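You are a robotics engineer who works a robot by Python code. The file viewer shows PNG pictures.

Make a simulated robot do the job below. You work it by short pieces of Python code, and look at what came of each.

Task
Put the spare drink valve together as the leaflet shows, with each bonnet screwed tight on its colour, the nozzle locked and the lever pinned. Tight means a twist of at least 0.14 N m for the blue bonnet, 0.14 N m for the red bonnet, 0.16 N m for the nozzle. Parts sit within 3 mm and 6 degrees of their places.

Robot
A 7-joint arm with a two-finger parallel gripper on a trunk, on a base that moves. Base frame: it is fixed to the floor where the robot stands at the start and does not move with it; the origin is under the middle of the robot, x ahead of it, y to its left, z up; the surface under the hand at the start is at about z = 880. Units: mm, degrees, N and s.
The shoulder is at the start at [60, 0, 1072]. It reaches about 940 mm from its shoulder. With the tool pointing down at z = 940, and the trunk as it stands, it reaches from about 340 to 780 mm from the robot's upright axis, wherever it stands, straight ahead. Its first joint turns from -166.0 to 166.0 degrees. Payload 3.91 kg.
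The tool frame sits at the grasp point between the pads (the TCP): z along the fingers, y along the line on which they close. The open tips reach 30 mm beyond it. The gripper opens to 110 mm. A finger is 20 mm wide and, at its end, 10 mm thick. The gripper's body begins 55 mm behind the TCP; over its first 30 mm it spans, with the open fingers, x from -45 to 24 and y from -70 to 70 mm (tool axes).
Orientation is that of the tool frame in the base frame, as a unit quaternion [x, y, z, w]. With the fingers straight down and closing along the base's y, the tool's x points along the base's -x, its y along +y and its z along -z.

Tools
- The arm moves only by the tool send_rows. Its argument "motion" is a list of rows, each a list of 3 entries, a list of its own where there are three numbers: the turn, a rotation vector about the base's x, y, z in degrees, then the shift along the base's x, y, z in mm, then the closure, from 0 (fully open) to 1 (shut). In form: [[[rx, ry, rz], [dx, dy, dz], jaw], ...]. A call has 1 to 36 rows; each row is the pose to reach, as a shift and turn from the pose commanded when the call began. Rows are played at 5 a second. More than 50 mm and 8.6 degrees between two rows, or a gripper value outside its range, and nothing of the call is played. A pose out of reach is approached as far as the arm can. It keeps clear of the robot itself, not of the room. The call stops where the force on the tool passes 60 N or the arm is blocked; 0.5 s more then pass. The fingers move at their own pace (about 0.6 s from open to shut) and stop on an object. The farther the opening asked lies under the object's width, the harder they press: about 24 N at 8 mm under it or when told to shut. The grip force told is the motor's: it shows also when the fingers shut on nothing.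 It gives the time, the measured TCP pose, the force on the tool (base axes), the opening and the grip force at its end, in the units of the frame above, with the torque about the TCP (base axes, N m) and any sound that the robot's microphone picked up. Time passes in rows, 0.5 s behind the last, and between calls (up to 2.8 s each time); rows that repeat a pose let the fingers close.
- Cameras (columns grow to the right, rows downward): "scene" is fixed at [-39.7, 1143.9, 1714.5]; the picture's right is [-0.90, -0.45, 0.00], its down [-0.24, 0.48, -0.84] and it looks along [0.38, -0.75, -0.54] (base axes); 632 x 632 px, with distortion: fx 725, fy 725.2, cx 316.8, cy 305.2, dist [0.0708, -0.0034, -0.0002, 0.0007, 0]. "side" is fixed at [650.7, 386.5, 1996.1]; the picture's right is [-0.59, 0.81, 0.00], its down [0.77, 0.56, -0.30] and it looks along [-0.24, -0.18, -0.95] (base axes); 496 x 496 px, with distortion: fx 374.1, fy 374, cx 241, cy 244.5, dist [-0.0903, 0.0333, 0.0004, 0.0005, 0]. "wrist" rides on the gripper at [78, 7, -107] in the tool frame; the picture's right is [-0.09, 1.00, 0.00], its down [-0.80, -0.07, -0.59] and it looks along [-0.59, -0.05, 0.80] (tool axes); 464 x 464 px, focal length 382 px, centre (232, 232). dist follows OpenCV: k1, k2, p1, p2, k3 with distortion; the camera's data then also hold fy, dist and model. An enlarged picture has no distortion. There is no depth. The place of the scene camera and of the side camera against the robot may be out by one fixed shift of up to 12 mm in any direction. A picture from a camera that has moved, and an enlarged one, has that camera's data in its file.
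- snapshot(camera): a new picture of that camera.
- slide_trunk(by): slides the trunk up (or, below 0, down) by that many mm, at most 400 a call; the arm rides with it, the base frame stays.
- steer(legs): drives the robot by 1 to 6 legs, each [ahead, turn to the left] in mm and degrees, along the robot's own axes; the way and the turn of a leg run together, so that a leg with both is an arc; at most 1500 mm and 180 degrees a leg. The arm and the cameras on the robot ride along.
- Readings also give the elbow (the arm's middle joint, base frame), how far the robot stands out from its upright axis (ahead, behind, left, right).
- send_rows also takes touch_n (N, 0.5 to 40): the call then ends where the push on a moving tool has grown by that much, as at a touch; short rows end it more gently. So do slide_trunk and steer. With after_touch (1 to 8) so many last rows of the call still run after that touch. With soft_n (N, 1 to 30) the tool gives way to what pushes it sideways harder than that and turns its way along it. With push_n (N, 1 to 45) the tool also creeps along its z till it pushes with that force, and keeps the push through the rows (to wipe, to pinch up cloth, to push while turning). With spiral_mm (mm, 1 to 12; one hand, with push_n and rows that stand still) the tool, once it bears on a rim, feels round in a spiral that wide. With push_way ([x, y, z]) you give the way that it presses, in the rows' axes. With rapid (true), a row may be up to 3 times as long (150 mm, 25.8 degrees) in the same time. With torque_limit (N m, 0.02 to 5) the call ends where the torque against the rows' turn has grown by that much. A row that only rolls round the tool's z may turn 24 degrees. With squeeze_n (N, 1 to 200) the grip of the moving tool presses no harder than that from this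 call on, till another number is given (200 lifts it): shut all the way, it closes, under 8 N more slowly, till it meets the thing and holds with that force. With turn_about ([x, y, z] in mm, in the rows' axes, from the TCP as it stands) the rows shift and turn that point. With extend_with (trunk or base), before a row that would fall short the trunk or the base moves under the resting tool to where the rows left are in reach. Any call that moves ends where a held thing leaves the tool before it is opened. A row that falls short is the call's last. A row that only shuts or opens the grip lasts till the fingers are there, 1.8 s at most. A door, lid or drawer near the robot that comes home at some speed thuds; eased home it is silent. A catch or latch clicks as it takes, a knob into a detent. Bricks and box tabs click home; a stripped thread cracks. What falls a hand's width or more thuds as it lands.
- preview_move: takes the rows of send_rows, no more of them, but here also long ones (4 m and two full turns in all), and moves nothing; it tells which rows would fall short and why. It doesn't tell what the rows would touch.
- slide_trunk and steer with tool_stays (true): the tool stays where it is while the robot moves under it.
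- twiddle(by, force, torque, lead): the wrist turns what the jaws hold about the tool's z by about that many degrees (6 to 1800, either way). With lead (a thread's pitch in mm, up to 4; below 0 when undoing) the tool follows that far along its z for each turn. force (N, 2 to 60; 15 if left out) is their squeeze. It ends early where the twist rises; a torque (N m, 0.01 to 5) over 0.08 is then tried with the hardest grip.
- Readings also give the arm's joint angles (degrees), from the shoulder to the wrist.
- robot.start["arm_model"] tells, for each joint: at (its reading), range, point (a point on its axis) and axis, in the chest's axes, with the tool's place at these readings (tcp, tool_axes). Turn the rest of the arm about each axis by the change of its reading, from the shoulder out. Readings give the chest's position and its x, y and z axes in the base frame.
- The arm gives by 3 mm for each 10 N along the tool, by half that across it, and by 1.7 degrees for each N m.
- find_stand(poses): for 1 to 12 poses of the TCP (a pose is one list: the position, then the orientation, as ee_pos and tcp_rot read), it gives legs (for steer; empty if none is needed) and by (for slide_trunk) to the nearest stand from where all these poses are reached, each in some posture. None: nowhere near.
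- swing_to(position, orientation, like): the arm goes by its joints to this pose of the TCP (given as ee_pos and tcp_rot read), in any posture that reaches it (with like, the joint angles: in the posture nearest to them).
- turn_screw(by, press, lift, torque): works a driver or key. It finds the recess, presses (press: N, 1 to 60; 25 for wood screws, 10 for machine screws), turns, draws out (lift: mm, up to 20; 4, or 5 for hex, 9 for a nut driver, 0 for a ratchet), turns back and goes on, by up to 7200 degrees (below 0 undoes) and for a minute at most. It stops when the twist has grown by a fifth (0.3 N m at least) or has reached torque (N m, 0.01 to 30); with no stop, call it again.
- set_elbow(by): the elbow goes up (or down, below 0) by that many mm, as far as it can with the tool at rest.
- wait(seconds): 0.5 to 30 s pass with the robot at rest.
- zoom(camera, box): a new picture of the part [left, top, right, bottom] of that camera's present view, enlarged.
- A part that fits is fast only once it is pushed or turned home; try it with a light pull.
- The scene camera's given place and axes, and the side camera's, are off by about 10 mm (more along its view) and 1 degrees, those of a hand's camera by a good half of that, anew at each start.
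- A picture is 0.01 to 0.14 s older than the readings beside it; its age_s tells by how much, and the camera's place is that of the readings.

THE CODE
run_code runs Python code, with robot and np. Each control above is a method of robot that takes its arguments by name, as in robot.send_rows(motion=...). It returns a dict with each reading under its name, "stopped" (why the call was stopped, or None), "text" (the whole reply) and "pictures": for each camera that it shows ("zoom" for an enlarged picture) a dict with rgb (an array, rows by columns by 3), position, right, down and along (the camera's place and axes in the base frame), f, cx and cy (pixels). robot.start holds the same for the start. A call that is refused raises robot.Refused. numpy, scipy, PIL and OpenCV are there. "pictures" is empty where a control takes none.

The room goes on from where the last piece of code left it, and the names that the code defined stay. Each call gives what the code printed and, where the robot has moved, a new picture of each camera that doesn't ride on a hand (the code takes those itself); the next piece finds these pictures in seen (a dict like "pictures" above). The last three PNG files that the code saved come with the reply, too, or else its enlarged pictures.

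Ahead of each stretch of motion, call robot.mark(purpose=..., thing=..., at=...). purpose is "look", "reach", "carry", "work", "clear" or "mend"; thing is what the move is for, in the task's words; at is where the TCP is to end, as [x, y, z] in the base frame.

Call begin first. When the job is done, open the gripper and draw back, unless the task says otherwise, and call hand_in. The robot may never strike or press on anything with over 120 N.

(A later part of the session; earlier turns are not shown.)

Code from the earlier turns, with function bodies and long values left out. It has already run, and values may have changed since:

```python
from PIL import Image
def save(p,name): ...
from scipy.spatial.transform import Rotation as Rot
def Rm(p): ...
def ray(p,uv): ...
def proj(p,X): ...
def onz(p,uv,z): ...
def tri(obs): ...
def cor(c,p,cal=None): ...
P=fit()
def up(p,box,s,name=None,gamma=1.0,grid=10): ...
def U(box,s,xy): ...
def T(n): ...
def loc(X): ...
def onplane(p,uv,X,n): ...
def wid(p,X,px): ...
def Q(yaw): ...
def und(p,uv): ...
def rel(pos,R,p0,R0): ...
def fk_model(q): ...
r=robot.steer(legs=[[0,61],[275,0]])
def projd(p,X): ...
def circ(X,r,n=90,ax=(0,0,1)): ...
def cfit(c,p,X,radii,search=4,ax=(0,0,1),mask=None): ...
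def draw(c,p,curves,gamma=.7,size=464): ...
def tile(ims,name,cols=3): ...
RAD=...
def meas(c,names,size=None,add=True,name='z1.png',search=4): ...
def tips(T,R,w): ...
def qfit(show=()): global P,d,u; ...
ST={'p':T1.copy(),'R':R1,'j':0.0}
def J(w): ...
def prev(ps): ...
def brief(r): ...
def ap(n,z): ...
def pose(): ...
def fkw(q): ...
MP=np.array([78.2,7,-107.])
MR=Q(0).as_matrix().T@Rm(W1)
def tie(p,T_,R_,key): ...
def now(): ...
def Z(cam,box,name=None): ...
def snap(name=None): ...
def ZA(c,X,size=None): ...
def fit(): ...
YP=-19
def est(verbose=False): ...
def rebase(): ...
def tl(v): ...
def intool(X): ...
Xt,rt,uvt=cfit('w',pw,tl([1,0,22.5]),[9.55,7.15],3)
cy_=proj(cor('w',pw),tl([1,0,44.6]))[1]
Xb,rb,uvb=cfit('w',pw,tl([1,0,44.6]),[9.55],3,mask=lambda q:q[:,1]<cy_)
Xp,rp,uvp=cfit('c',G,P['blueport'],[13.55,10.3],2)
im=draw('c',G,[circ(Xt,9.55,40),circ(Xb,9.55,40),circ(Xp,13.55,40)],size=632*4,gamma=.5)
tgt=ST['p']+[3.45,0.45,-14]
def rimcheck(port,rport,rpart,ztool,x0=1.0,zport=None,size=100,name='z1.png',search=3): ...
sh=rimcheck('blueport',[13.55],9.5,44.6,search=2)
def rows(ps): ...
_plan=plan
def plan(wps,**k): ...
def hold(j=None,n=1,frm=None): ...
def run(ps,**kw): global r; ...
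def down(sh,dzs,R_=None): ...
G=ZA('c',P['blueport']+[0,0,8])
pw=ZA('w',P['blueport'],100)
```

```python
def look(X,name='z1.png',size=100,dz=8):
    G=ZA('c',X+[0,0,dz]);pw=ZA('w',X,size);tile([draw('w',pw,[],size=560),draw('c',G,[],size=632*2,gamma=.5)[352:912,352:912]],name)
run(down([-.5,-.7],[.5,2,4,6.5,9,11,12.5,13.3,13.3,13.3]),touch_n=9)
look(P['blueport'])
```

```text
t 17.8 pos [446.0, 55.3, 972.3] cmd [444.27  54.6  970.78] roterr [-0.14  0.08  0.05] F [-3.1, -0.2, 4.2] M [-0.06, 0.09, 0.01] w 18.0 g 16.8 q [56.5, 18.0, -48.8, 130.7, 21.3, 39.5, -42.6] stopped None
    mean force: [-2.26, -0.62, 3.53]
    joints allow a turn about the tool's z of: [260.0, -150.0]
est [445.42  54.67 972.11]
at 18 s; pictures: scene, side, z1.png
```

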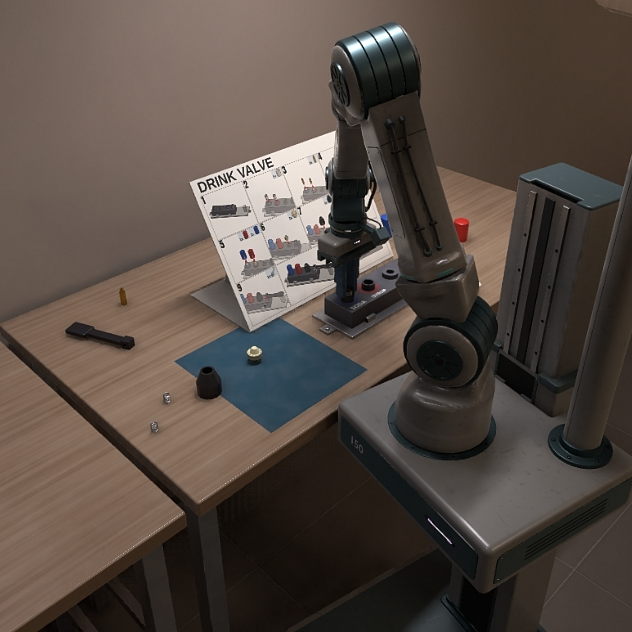

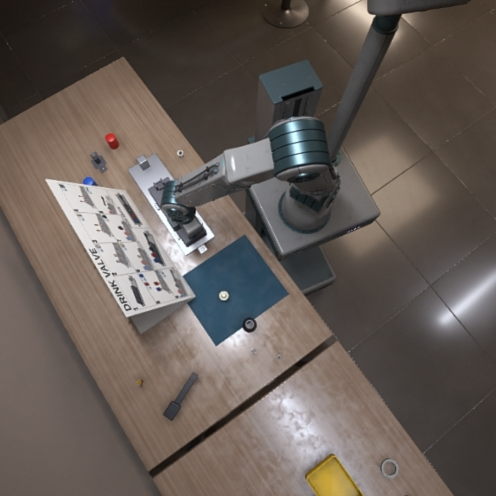

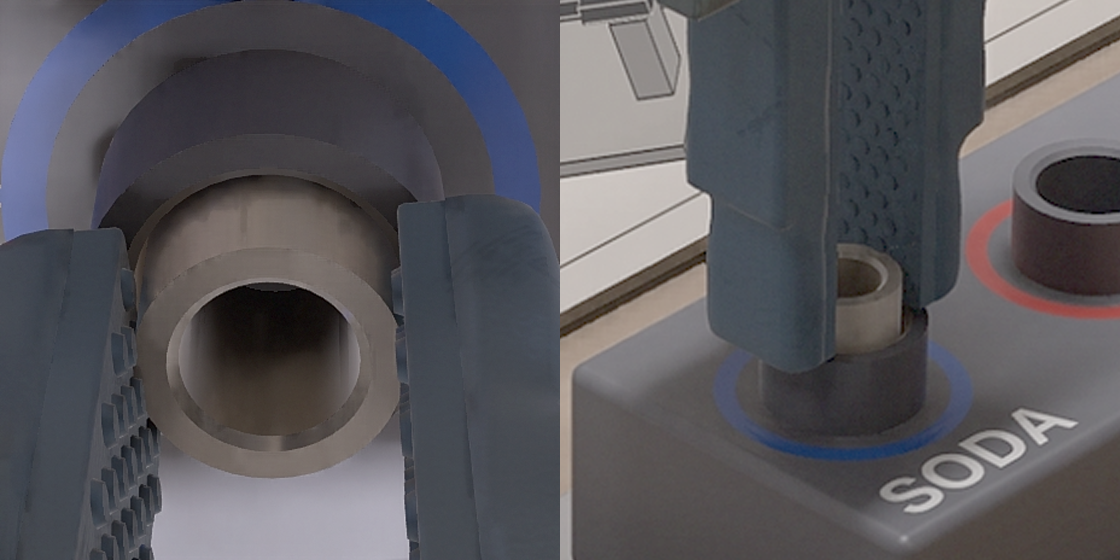

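```python
robot.mark(purpose="clear",thing="first sleeve",at=list(ST['p']))
run(hold(J(34),1))
robot.mark(purpose="reach",thing="second sleeve",at=list(ap('sl1',924)))
ps=plan([(ST['p']+[0,0,55],None,None),(ap('sl1',1015),Q(-60),None),(ap('sl1',948),None,None)],blend=30)
run(ps)
meas('w',['sl1'],size=100)
P['sl2in']=ap('blueport',949.2);RAD['sl2in']=RAD['sl2'];meas('c',['sl2in'],add=False,name='z2.png')
```

```text
t 18.8 pos [446.0, 55.3, 972.3] cmd [445.42  54.67 972.11] roterr [-0.05 -0.05  0.05] F [1.0, 0.5, 0.1] M [0.01, 0.01, 0.0] w 34.0 g 0.0 q [56.6, 17.9, -48.8, 130.8, 21.4, 39.5, -42.8] stopped None
    mean force: [-0.21, 0.27, 0.53]
    joints allow a turn about the tool's z of: [260.0, -150.0]
est [444.74  55.07 971.99]
t 21.7 pos [247.4, -149.9, 946.8] cmd [ 246.36 -149.66  948.  ] roterr [ 0.26 -0.02  0.16] F [0.4, 0.1, 0.6] M [-0.02, -0.01, 0.03] w 34.0 g 0.1 q [99.1, 35.5, -51.7, 115.8, 38.3, 47.4, -54.2] stopped None
    joints allow a turn about the tool's z of: [250.0, -160.0]
est [ 246.67 -150.53  947.13]
w sl1 [ 245.77 -151.93  901.43] diff [-0.6  -2.27  0.  ] [9.53 7.17]
c sl2in [442.33  57.46 949.2 ] diff [-0.37  0.96  0.  ] [9.52 6.22]
at 22 s; pictures: scene, side, z1.png, z2.png
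```

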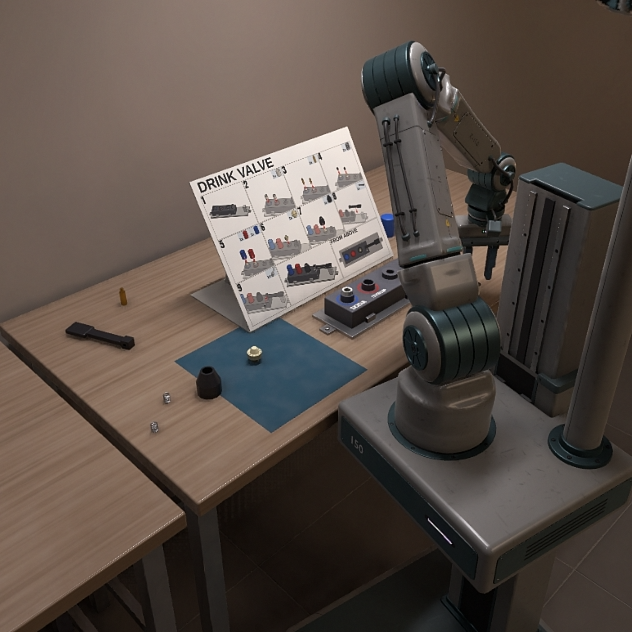

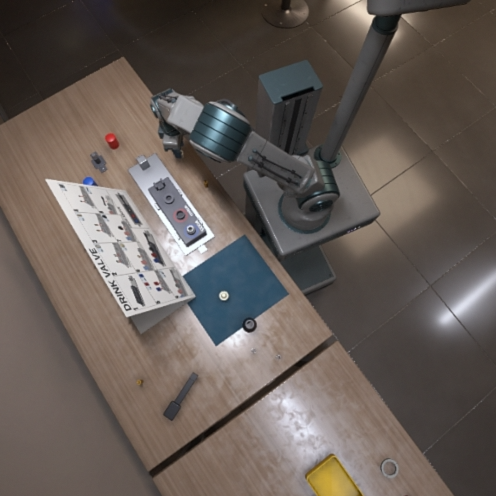

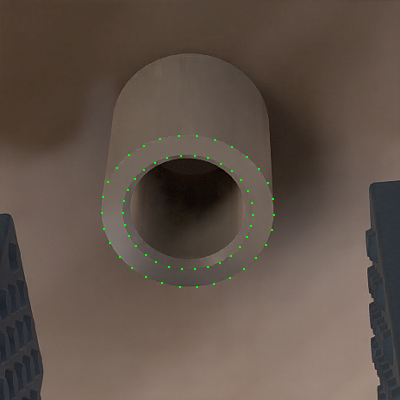

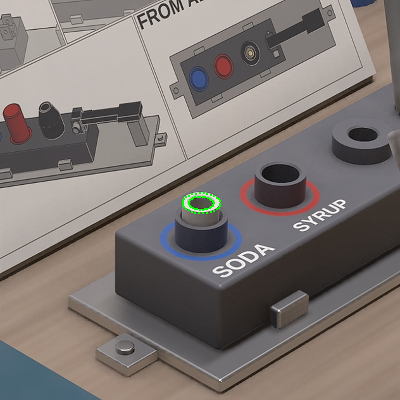

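```python
qfit(['blueport','redport','seat','sl1','p1','p2','matA','nu'])
def grab(xy,z,sq=18,R_=None):
    ps=plan([([xy[0],xy[1],(ST['p'][2]+z)/2+2],R_,None),([xy[0],xy[1],z],None,None)],blend=8,acc=8)
    return run(ps+hold(None,1,ps[-1])+hold(1.0,1,ps[-1]),squeeze_n=sq)
grab([245.8,-151.6],923.8)
zb=ST['p'][2]-879.4;print('bottom in tool z',zb)
robot.mark(purpose="carry",thing="second sleeve",at=list(ap('redport',971)))
run(plan([(ST['p']+[5,5,100],None,None),(ap('redport',1030),Q(YP),None),(ap('redport',991),None,None)],blend=30))
sh=rimcheck('redport',[13.55],9.5,zb,x0=0)
```

```text
blueport [442.95  55.35 939.99] [-0.1  0.8 -1.4 -1.1  0.2 -0. ]
redport [423.39  -1.33 939.91] [-0.3  0.2 -2.1 -0.7  1.1  1.1 -0.2 -0.4]
seat [402.3  -64.13 936.03] [-0.1  0.3 -0.8 -0.4  0.4 -0.1]
sl1 [ 246.17 -151.57  901.  ] [ 1.1 -0.7 -0.5 -0.7  0.3 -0.2]
p1 [284.37 -14.91 916.95] [ 0.1  0.4 -0.5 -0.   0.1  0.1]
p2 [870.89 204.47 916.9 ] [-0.1 -0.4  0.3 -0.1]
matA [667.25 314.58 879.06] [-0.6  1.  -1.4 -1.9]
nu 0.0 [ 0.13 -0.07  0.08 -0.02  0.01 -0.02]
nu 4.8 [-0.07 -0.01 -0.05  0.    0.01 -0.  ]
nu 7.2 [-0.26 -0.64 -0.08  0.03 -0.03  0.01]
nu 13.2 [-0.37  0.16 -0.15  0.03 -0.    0.01]
nu 21.7 [ 0.3   0.36 -0.11  0.01  0.03  0.  ]
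{'c': array([ 3.68, 19.57, 24.91, -0.62, -0.36,  0.11]), 's': array([-1.02,  0.28,  8.71, -0.67,  0.28, -0.1 ]), 'w': array([ 3.4 , -5.34,  0.83,  0.15,  0.27,  0.25])} 29.800435006311634
t 23.9 pos [245.2, -151.0, 923.8] cmd [ 245.8 -151.6  923.8] roterr [ 0.2  -0.11  0.16] F [0.2, -0.2, -0.4] M [-0.02, -0.01, -0.01] w 17.8 g 16.1 q [101.5, 37.6, -49.0, 116.4, 40.8, 44.9, -56.5] stopped None
    mean force: [-0.1, 0.07, 0.42]
    joints allow a turn about the tool's z of: [250.0, -150.0]
est [ 244.33 -151.01  923.56]
bottom in tool z 44.16370234185342
t 26.7 pos [423.8, -1.5, 991.0] cmd [423.39  -1.33 991.  ] roterr [-0.06  0.36 -0.  ] F [0.1, -0.3, -0.6] M [0.03, -0.01, -0.01] w 17.8 g 16.4 q [64.7, 19.2, -50.0, 125.4, 20.8, 44.2, -50.5] stopped None
    joints allow a turn about the tool's z of: [270.0, -140.0]
est [423.89  -1.16 990.76]
part [-1.2  -0.19 44.16] [9.53] [424.69  -1.69 946.59] port [425.42  -3.63 939.91] [12.6] SHIFT [ 0.73 -1.94 -6.69]
at 27 s; pictures: scene, side, z1.png
```

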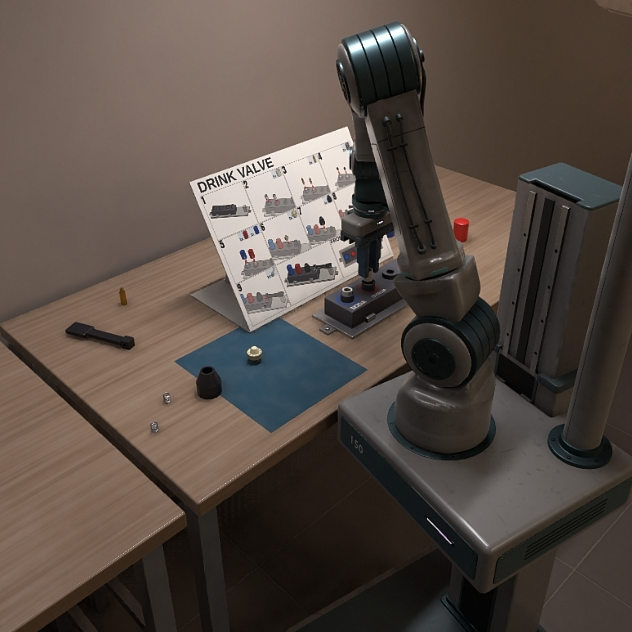

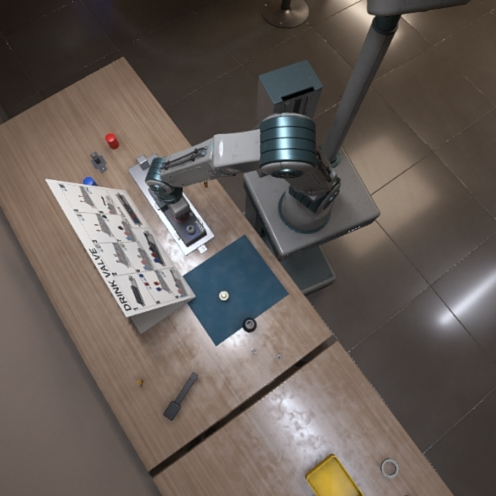

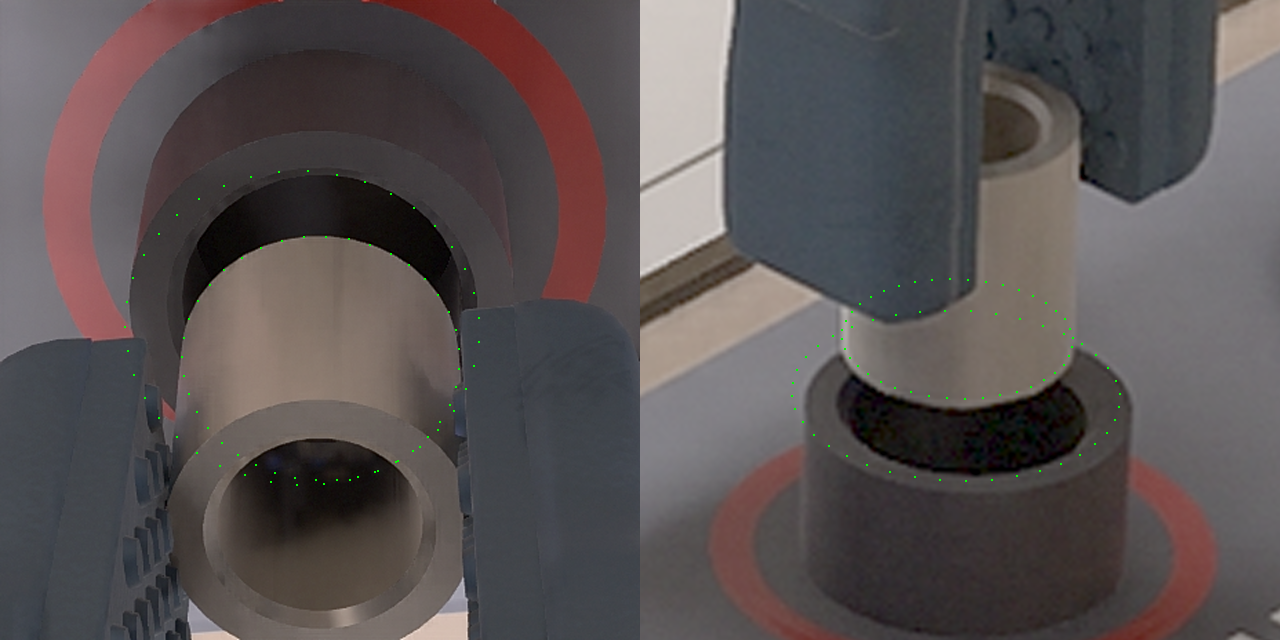

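```python
sh=rimcheck('redport',[13.55,11.0],9.5,zb,x0=-1,search=1.7)
```

```text
part [-1.19 -0.2  44.16] [9.52] [424.69  -1.7  946.59] port [424.33  -1.52 939.91] [13.65 10.96] SHIFT [-0.35  0.18 -6.68]
at 27 s; pictures: z1.png
```

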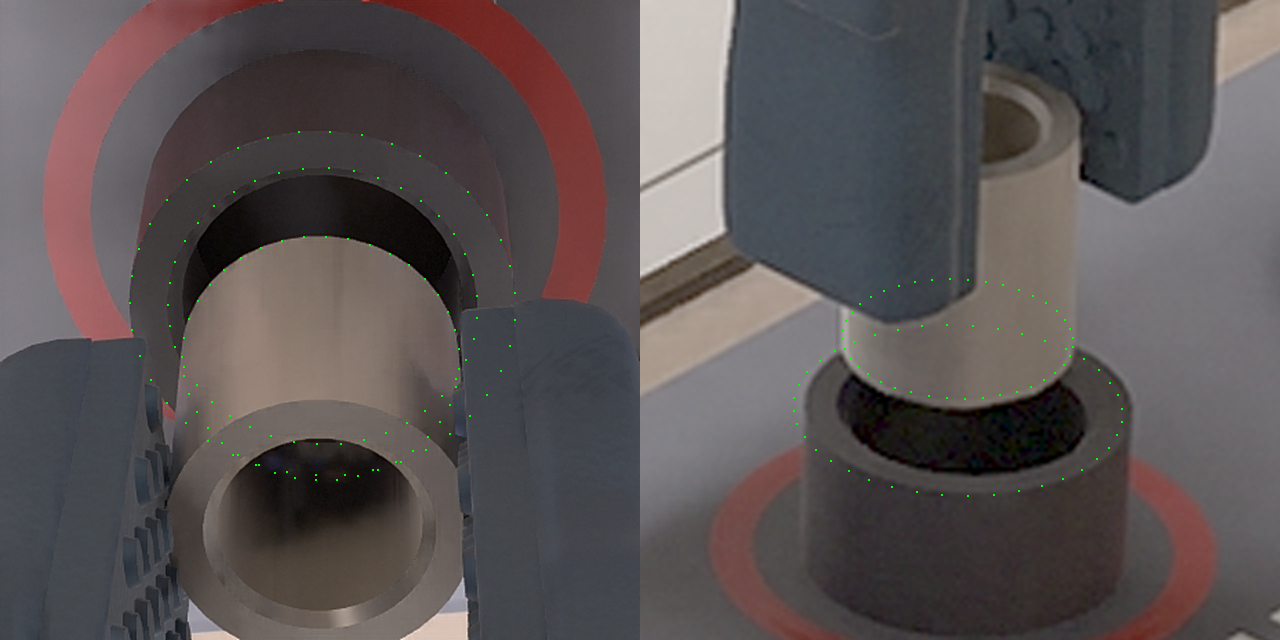

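```python
run(down([-1.4,.4],[1.5,3.5,5.5,7.5,10,13,16,18,19.5,20.3,20.3,20.3]),touch_n=9)
look(P['redport'])
```

```text
t 29.3 pos [422.0, -1.8, 971.7] cmd [422.49  -0.76 970.46] roterr [ 0.06  0.34 -0.  ] F [-0.7, 0.6, 3.3] M [0.05, -0.02, 0.01] w 17.8 g 16.6 q [67.0, 21.3, -47.9, 126.4, 23.7, 41.6, -53.1] stopped None
    mean force: [-0.25, 0.7, 3.51]
    joints allow a turn about the tool's z of: [270.0, -140.0]
est [422.7   -1.46 971.77]
at 29 s; pictures: scene, side, z1.png
```

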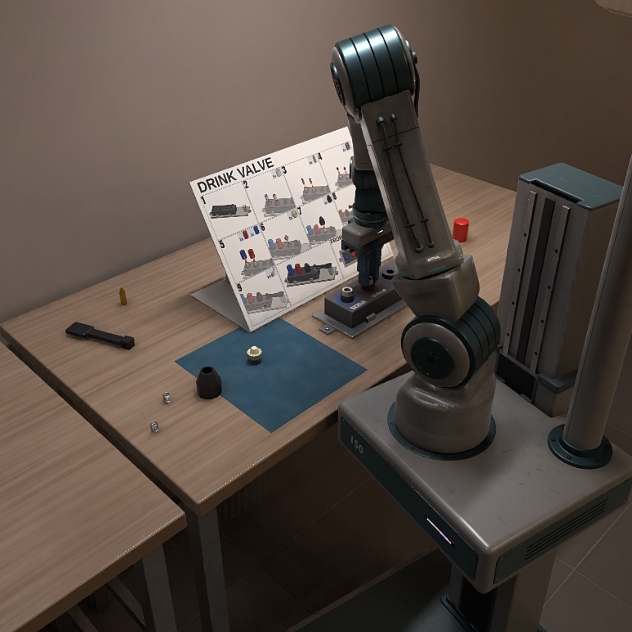

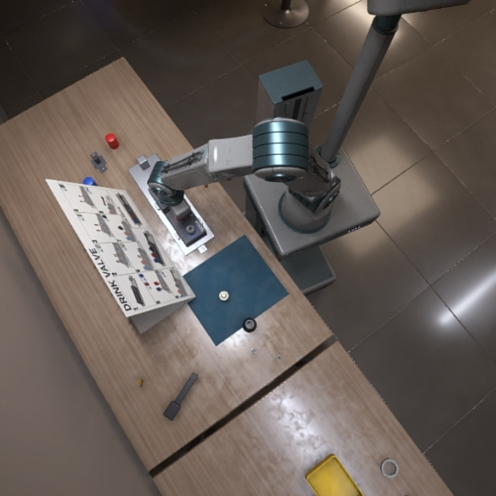

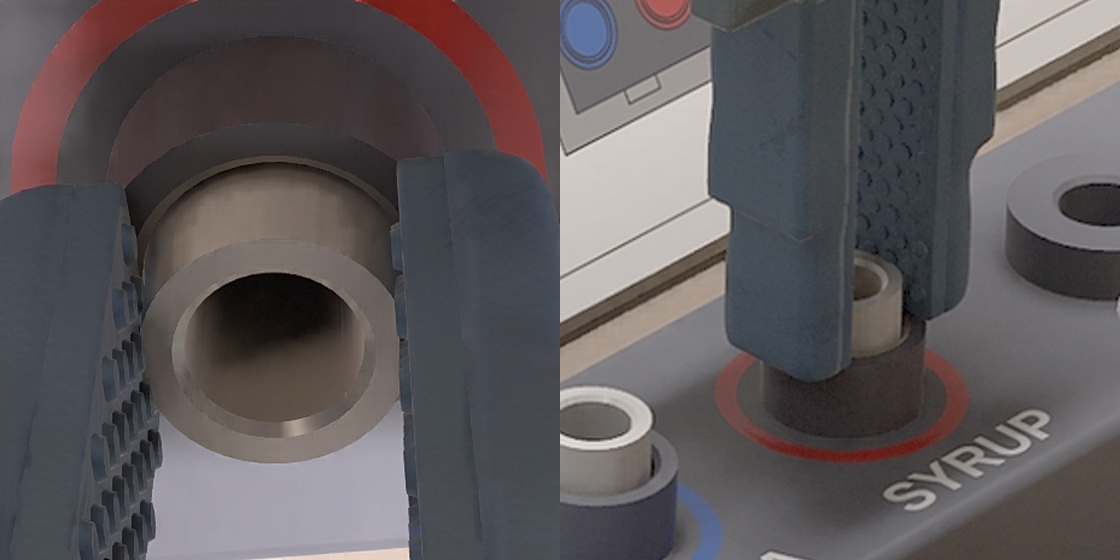

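```python
robot.mark(purpose="clear",thing="second sleeve",at=list(ST['p']))
run(hold(J(30),1))
robot.mark(purpose="reach",thing="first piston",at=list(ap('p1',932)))
run(plan([(ST['p']+[0,0,45],None,None),(ap('p1',1010),Q(-45),None),(ap('p1',955),None,None)],blend=28))
P['p1s']=ap('p1',909);RAD['p1s']=[5.9];RAD['p1']=[2.5]
meas('w',['p1s'],add=False,search=2.5)
P['sl1in']=ap('redport',948.5);RAD['sl1in']=RAD['sl2'];P['sl2in']=ap('blueport',948.5);meas('c',['sl1in','sl2in'],add=False,name='z2.png')
```

```text
t 30.1 pos [423.0, -1.2, 970.5] cmd [422.7   -1.46 971.77] roterr [ 0.06  0.34 -0.  ] F [0.5, 0.4, -0.1] M [-0.03, 0.02, 0.01] w 29.9 g 0.1 q [67.1, 21.4, -47.8, 126.5, 23.9, 41.4, -53.3] stopped None
    mean force: [0.12, 0.07, 1.29]
    joints allow a turn about the tool's z of: [270.0, -140.0]
est [422.68  -1.48 971.11]
t 32.4 pos [283.4, -14.5, 955.0] cmd [284.37 -14.91 955.  ] roterr [ 0.24  0.27 -0.03] F [-1.0, -0.1, 0.3] M [-0.03, -0.01, 0.01] w 29.9 g 0.1 q [78.7, 17.8, -55.8, 137.7, 25.8, 35.1, -50.9] stopped None
    joints allow a turn about the tool's z of: [270.0, -140.0]
est [283.49 -14.52 954.17]
w p1s [283.98 -15.61 909.  ] diff [-0.39 -0.7   0.  ] [6.03]
c sl1in [423.29  -1.2  948.5 ] diff [-0.1   0.13  0.  ] [9.52 6.24]
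c sl2in [442.82  55.95 948.5 ] diff [-0.13  0.59  0.  ] [9.54 6.22]
at 32 s; pictures: scene, side, z1.png, z2.png
```

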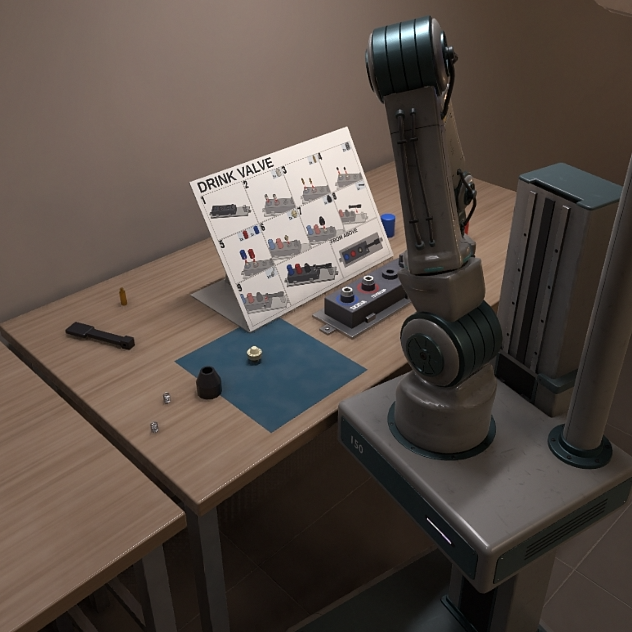

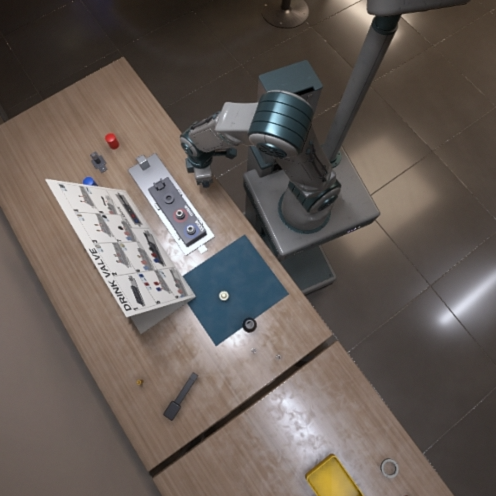

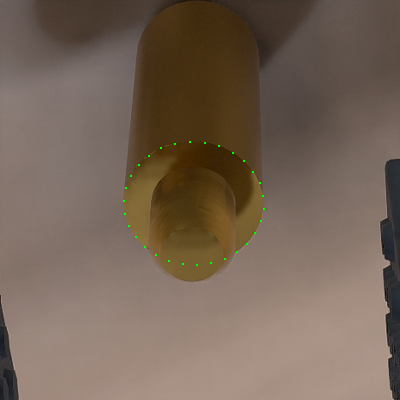

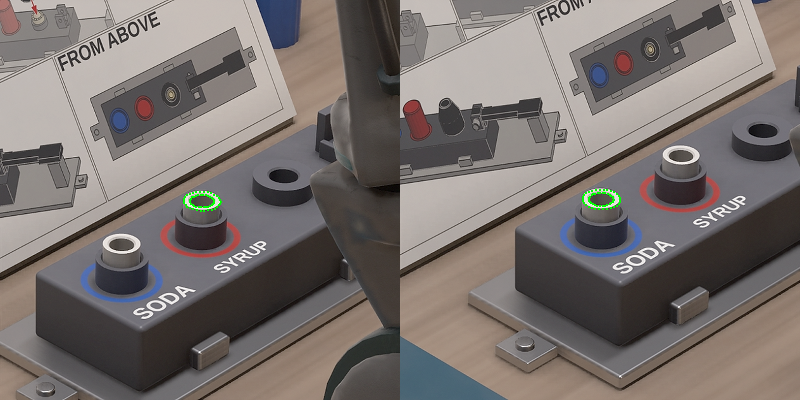

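```python
grab([284.2,-15.5],932.3)
zb=ST['p'][2]-879.6;print('bottom in tool z',zb)
robot.mark(purpose="carry",thing="first piston",at=list(ap('redport',980)))
run(plan([(ST['p']+[8,0,100],None,None),(ap('redport',1038),Q(YP),None),(ap('redport',1007.5),None,None)],blend=28))
sh=rimcheck('redport',[9.53,7.15],6.0,zb,x0=0,zport=949.4,size=78,search=1.7)
```

```text
t 34.4 pos [286.8, -16.4, 932.2] cmd [284.2 -15.5 932.3] roterr [-0.04 -0.11  0.23] F [-0.2, 0.2, 1.1] M [0.0, 0.02, 0.04] w 10.7 g 16.8 q [83.4, 20.9, -50.8, 138.3, 31.4, 31.9, -55.8] stopped None
    mean force: [0.01, -0.02, 0.19]
    joints allow a turn about the tool's z of: [270.0, -170.0]
est [286.04 -16.58 933.12]
bottom in tool z 53.52214008198894
t 36.6 pos [425.1, 0.1, 1008.8] cmd [ 423.39   -1.33 1007.5 ] roterr [ 0.15  0.21 -0.  ] F [0.2, -0.6, -0.6] M [0.02, -0.02, -0.02] w 10.7 g 17.2 q [60.6, 17.6, -54.2, 124.4, 19.4, 47.0, -49.1] stopped None
    joints allow a turn about the tool's z of: [270.0, -140.0]
est [ 424.57    0.03 1008.8 ]
part [ 2.2  -0.01 53.53] [6.03] [422.24   0.81 955.28] port [423.38  -1.6  949.4 ] [9.44 6.52] SHIFT [ 1.14 -2.41 -5.88]
at 37 s; pictures: scene, side, z1.png
```

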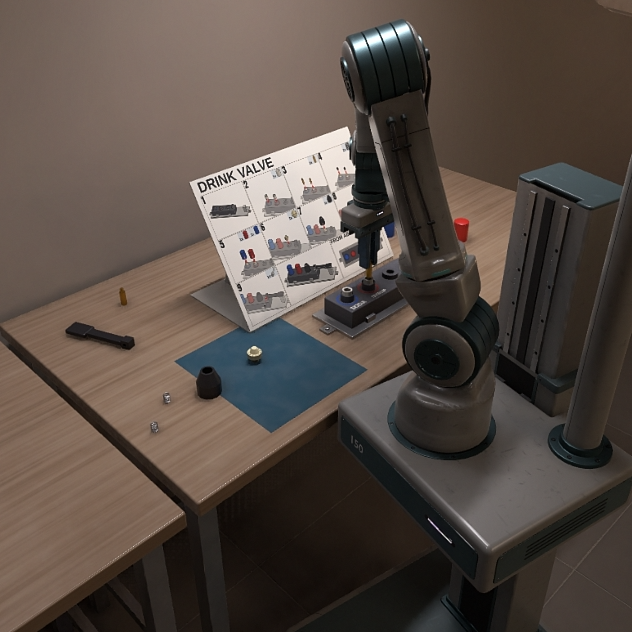

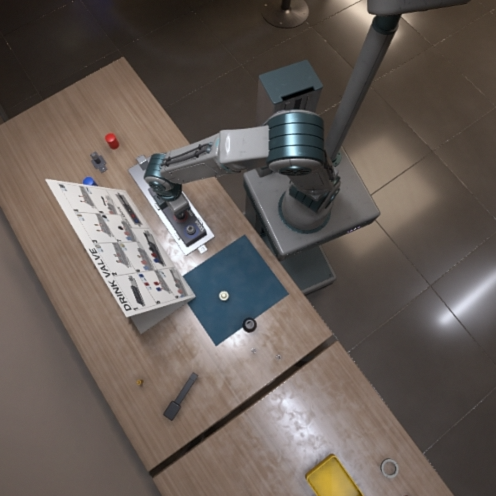

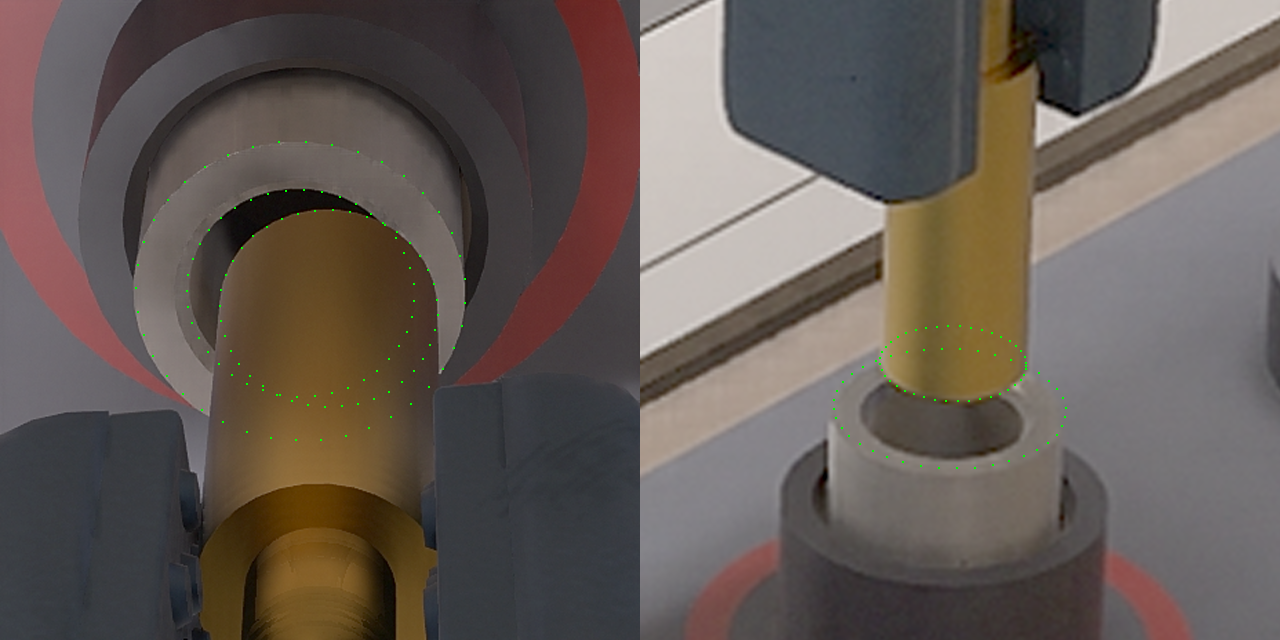

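```python
run(down([1.4,-2.5],[2,4]))
sh=rimcheck('redport',[9.53],6.0,zb,x0=2,zport=949.4,size=78,search=1.4)
```

```text
t 37.2 pos [425.1, -1.9, 1003.4] cmd [ 425.97   -2.47 1004.8 ] roterr [ 0.04  0.23 -0.11] F [-0.1, -0.1, -0.5] M [0.01, -0.01, -0.01] w 10.7 g 17.6 q [61.8, 18.7, -53.4, 124.3, 20.6, 46.4, -50.1] stopped None
    joints allow a turn about the tool's z of: [270.0, -140.0]
est [ 425.02   -2.6  1003.01]
part [ 2.23  0.01 53.52] [6.03] [422.68  -1.8  949.5 ] port [422.87  -1.76 949.4 ] [9.5] SHIFT [ 0.19  0.05 -0.1 ]
at 37 s; pictures: scene, side, z1.png
```

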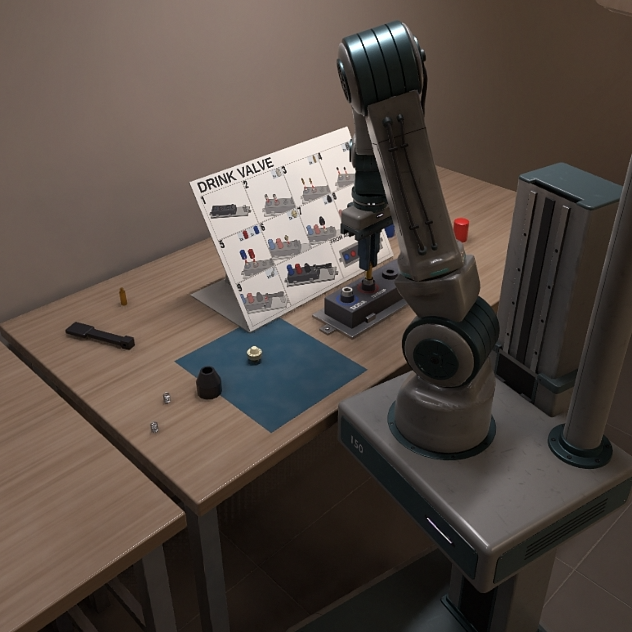

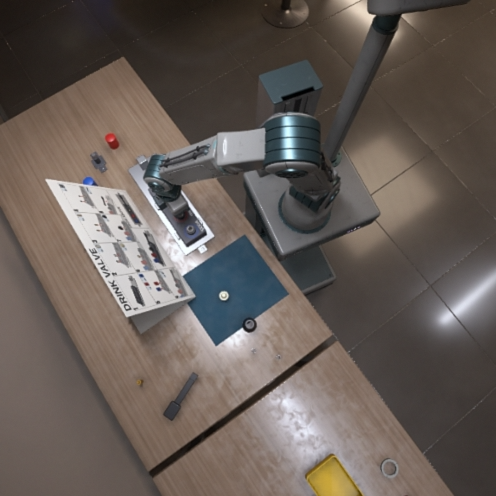

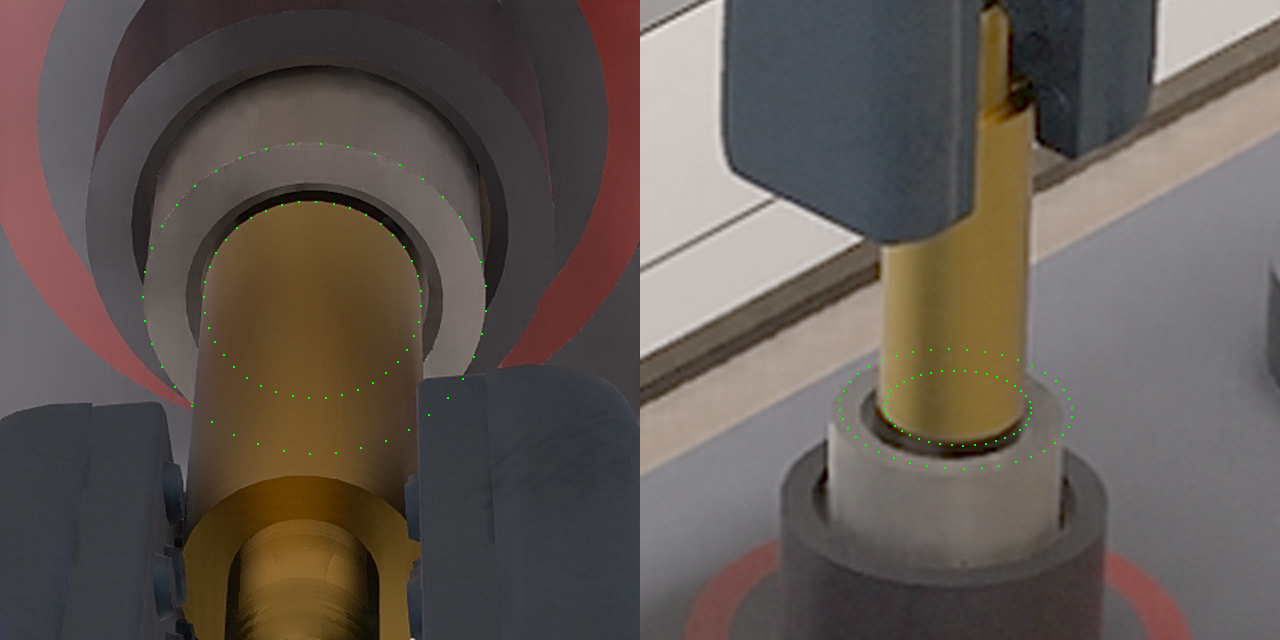

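```python
run(down([.3,0],[1.5,3.5,6,10,14,18,21,22.5,23.3,23.3,23.3]),touch_n=8)
look(ap('redport',950),dz=0)
```

```text
t 39.6 pos [424.2, -1.6, 981.2] cmd [425.32  -2.6  979.71] roterr [ 0.04  0.23 -0.11] F [-0.2, 0.6, 3.4] M [0.02, -0.04, -0.02] w 10.7 g 17.1 q [64.5, 21.3, -50.8, 125.6, 24.0, 43.4, -53.2] stopped None
    mean force: [-0.53, 0.47, 4.08]
    joints allow a turn about the tool's z of: [270.0, -140.0]
est [424.63  -2.39 981.27]
at 40 s; pictures: scene, side, z1.png
```

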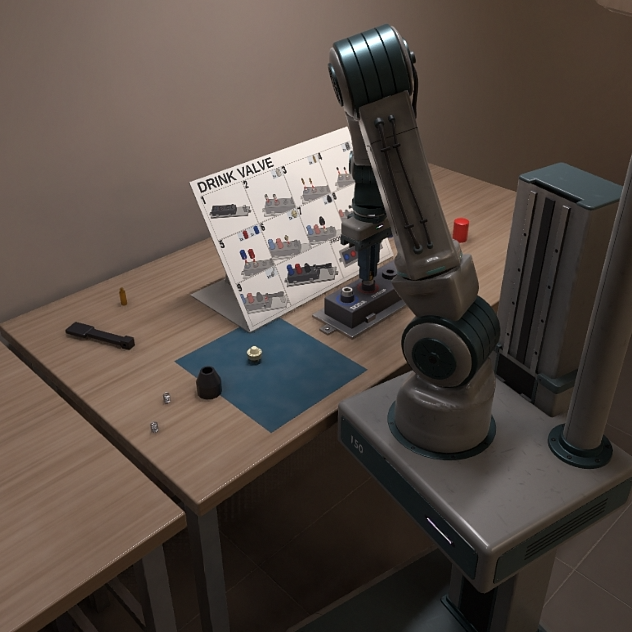

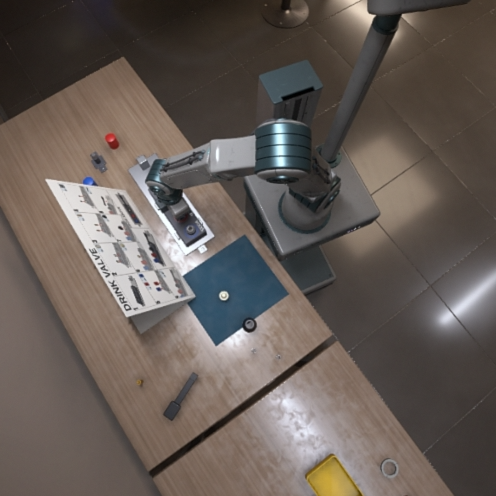

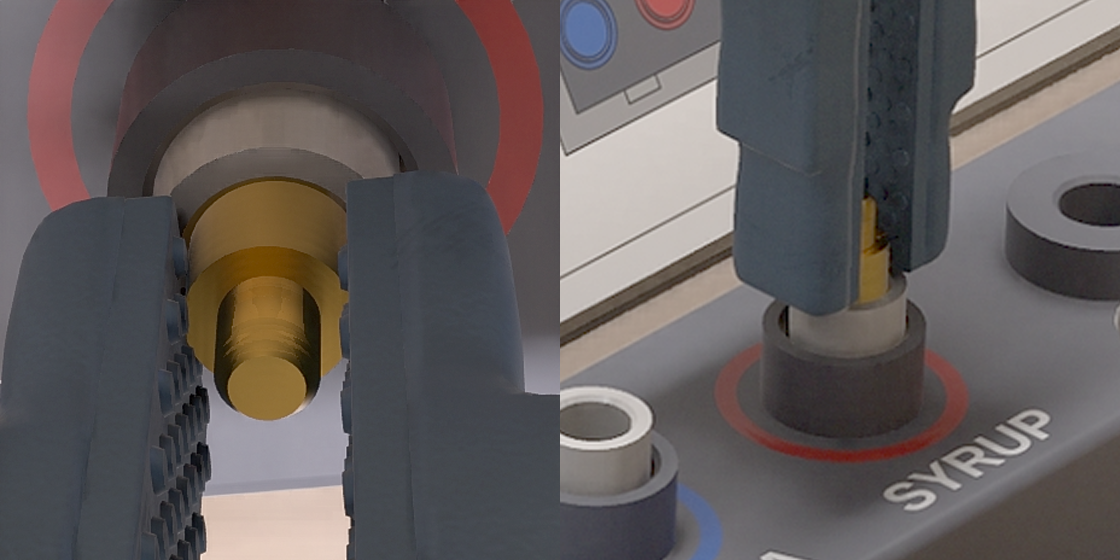

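```python
print(r['elbow'])
robot.mark(purpose="clear",thing="first piston",at=list(ST['p']))
run(hold(J(30),1))
robot.mark(purpose="reach",thing="second piston",at=list(ap('p2',932)))
ps=plan([(ST['p']+[0,0,55],None,None),([490,200,1025],None,None),([610,305,1010],Q(-12),None),([790,255,990],Q(-10),None)],blend=35)
print(len(ps),prev(ps))
run(ps);print(r['elbow'],fkw(r['joint angles'])[2][3:])
snap('z1.png')
```

```text
[333.9, 242.7, 1420.9]
t 40.3 pos [423.9, -3.0, 979.1] cmd [424.63  -2.39 981.27] roterr [ 0.04  0.23 -0.11] F [-0.1, 0.7, -0.5] M [0.06, 0.02, -0.03] w 29.5 g 0.1 q [64.7, 21.5, -50.6, 125.7, 24.2, 43.2, -53.4] stopped None
    mean force: [0.22, 0.03, 1.52]
    joints allow a turn about the tool's z of: [270.0, -140.0]
est [424.25  -2.92 979.02]
17 every row is in reach
t 44.1 pos [789.1, 255.9, 988.8] cmd [790. 255. 990.] roterr [ 0.03  0.34 -0.1 ] F [0.1, -0.7, 0.3] M [0.01, -0.02, 0.02] w 29.5 g 0.2 q [43.7, 47.3, -32.6, 73.9, 25.6, 66.4, -9.1] stopped None
    joints allow a turn about the tool's z of: [200.0, -210.0]
est [789.04 255.12 989.24]
[468.4, 350.7, 1307.8] [[ 470.16  349.4  1306.15]
 [ 585.25  326.65 1291.71]
 [ 790.54  255.03 1194.93]
 [ 790.06  255.11 1124.94]]
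at 44 s; pictures: scene, side, z1.png
```

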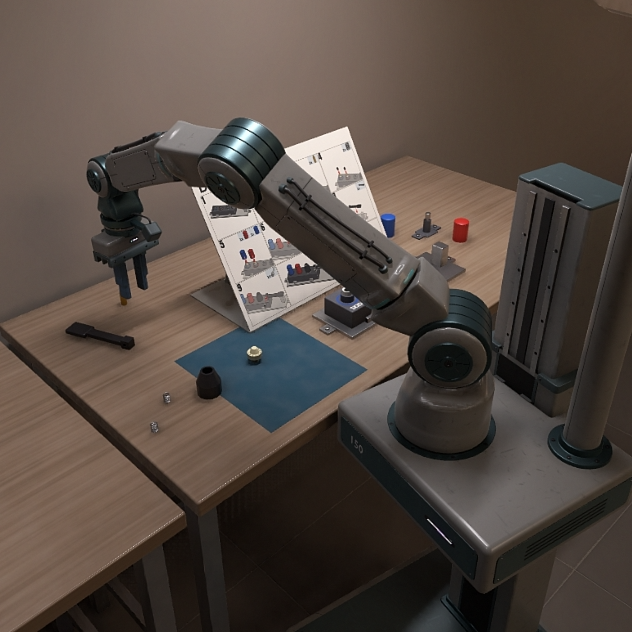

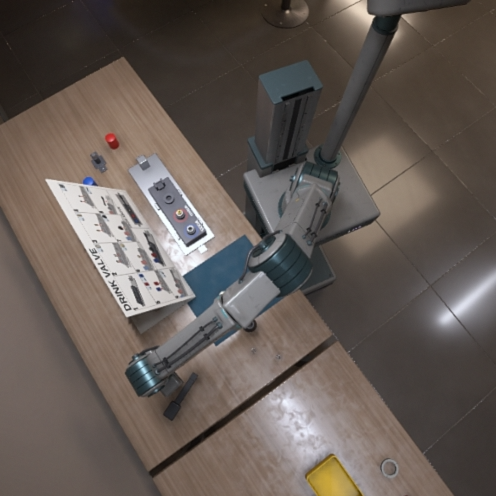

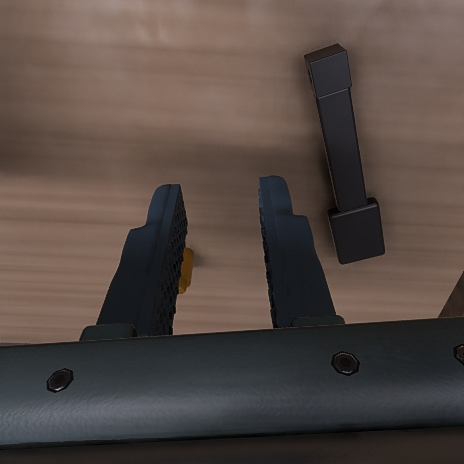

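```python
LV1=Z('wrist',[285,30,375,120],'z2.png');LV2=Z('wrist',[310,185,400,275],'z3.png')
run(plan([(ap('p2',972),None,None),(ap('p2',955),None,None)],blend=15))
P['p2s']=ap('p2',909.5);RAD['p2s']=[6]
meas('w',['p2s'],add=False,search=4);print(r['elbow'],r['trunk travel left (down, up)'])
```

```text
t 45.7 pos [873.3, 204.0, 956.0] cmd [870.89 204.47 955.  ] roterr [ 0.14  0.33 -0.1 ] F [0.7, 0.6, 0.9] M [-0.02, 0.01, 0.01] w 29.5 g 0.1 q [56.2, 65.0, -29.7, 41.7, 27.4, 78.3, -6.8] stopped None
    joints allow a turn about the tool's z of: [190.0, -180.0]
est [872.75 203.82 956.72]
w p2s [871.99 203.61 909.5 ] diff [ 1.1  -0.86  0.  ] [6.01]
[532.8, 287.6, 1201.8] [-517.0, 93.0]
at 46 s; pictures: scene, side, z2.png, z3.png, z1.png
```

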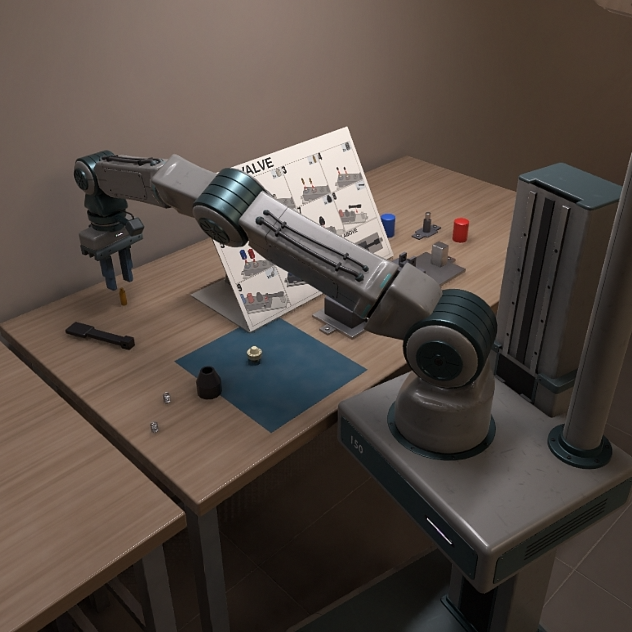

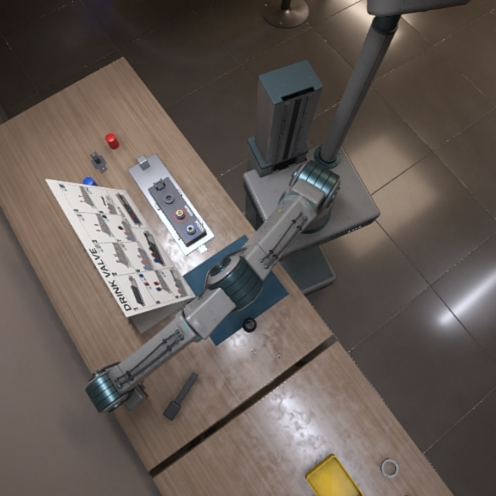

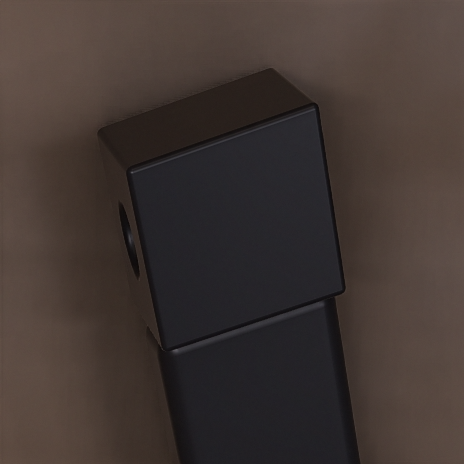

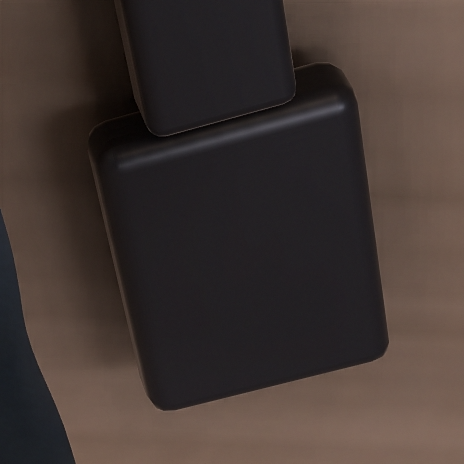

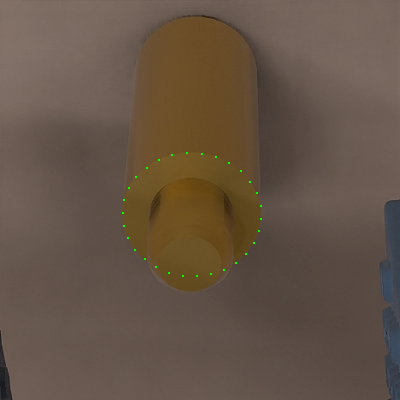

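```python
grab([871.8,203.6],932.8)
zb=ST['p'][2]-879.6;print('bottom in tool z',zb)
assert 9<r['gripper_width']<13
robot.mark(purpose="carry",thing="second piston",at=list(ap('blueport',981)))
ps=plan([(ST['p']+[-3,2,45],None,None),([780,262,1000],None,None),([610,295,1025],Q(-12),None),([490,195,1040],Q(-17),None),(ap('blueport',1042),Q(YP),None),(ap('blueport',1007),None,None)],blend=30)
print(len(ps),prev(ps));run(ps)
sh=rimcheck('blueport',[9.53],6.0,zb,x0=0,zport=949.4,size=78,search=1.7)
```

```text
t 47.9 pos [872.4, 204.1, 933.6] cmd [871.8 203.6 932.8] roterr [-0.21  0.25 -0.1 ] F [0.7, 0.3, 0.5] M [-0.02, 0.03, 0.01] w 10.7 g 16.6 q [55.9, 66.3, -29.4, 43.0, 27.4, 75.6, -7.0] stopped None
    mean force: [-0.09, 0.19, -0.11]
    joints allow a turn about the tool's z of: [190.0, -180.0]
est [872.68 204.   933.75]
bottom in tool z 54.1470850822343
18 every row is in reach
t 51.9 pos [440.0, 57.0, 1006.3] cmd [ 442.95   55.35 1007.  ] roterr [0.06 0.34 0.11] F [0.0, 0.0, 0.2] M [0.0, -0.01, 0.03] w 10.7 g 16.9 q [49.6, 13.2, -55.5, 129.6, 15.4, 44.1, -37.6] stopped None
    joints allow a turn about the tool's z of: [260.0, -140.0]
est [ 440.39   56.43 1005.58]
part [ 1.03 -0.33 54.15] [6.08] [439.    56.48 951.44] port [442.55  55.63 949.4 ] [9.51] SHIFT [ 3.55 -0.85 -2.04]
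at 52 s; pictures: scene, side, z1.png
```

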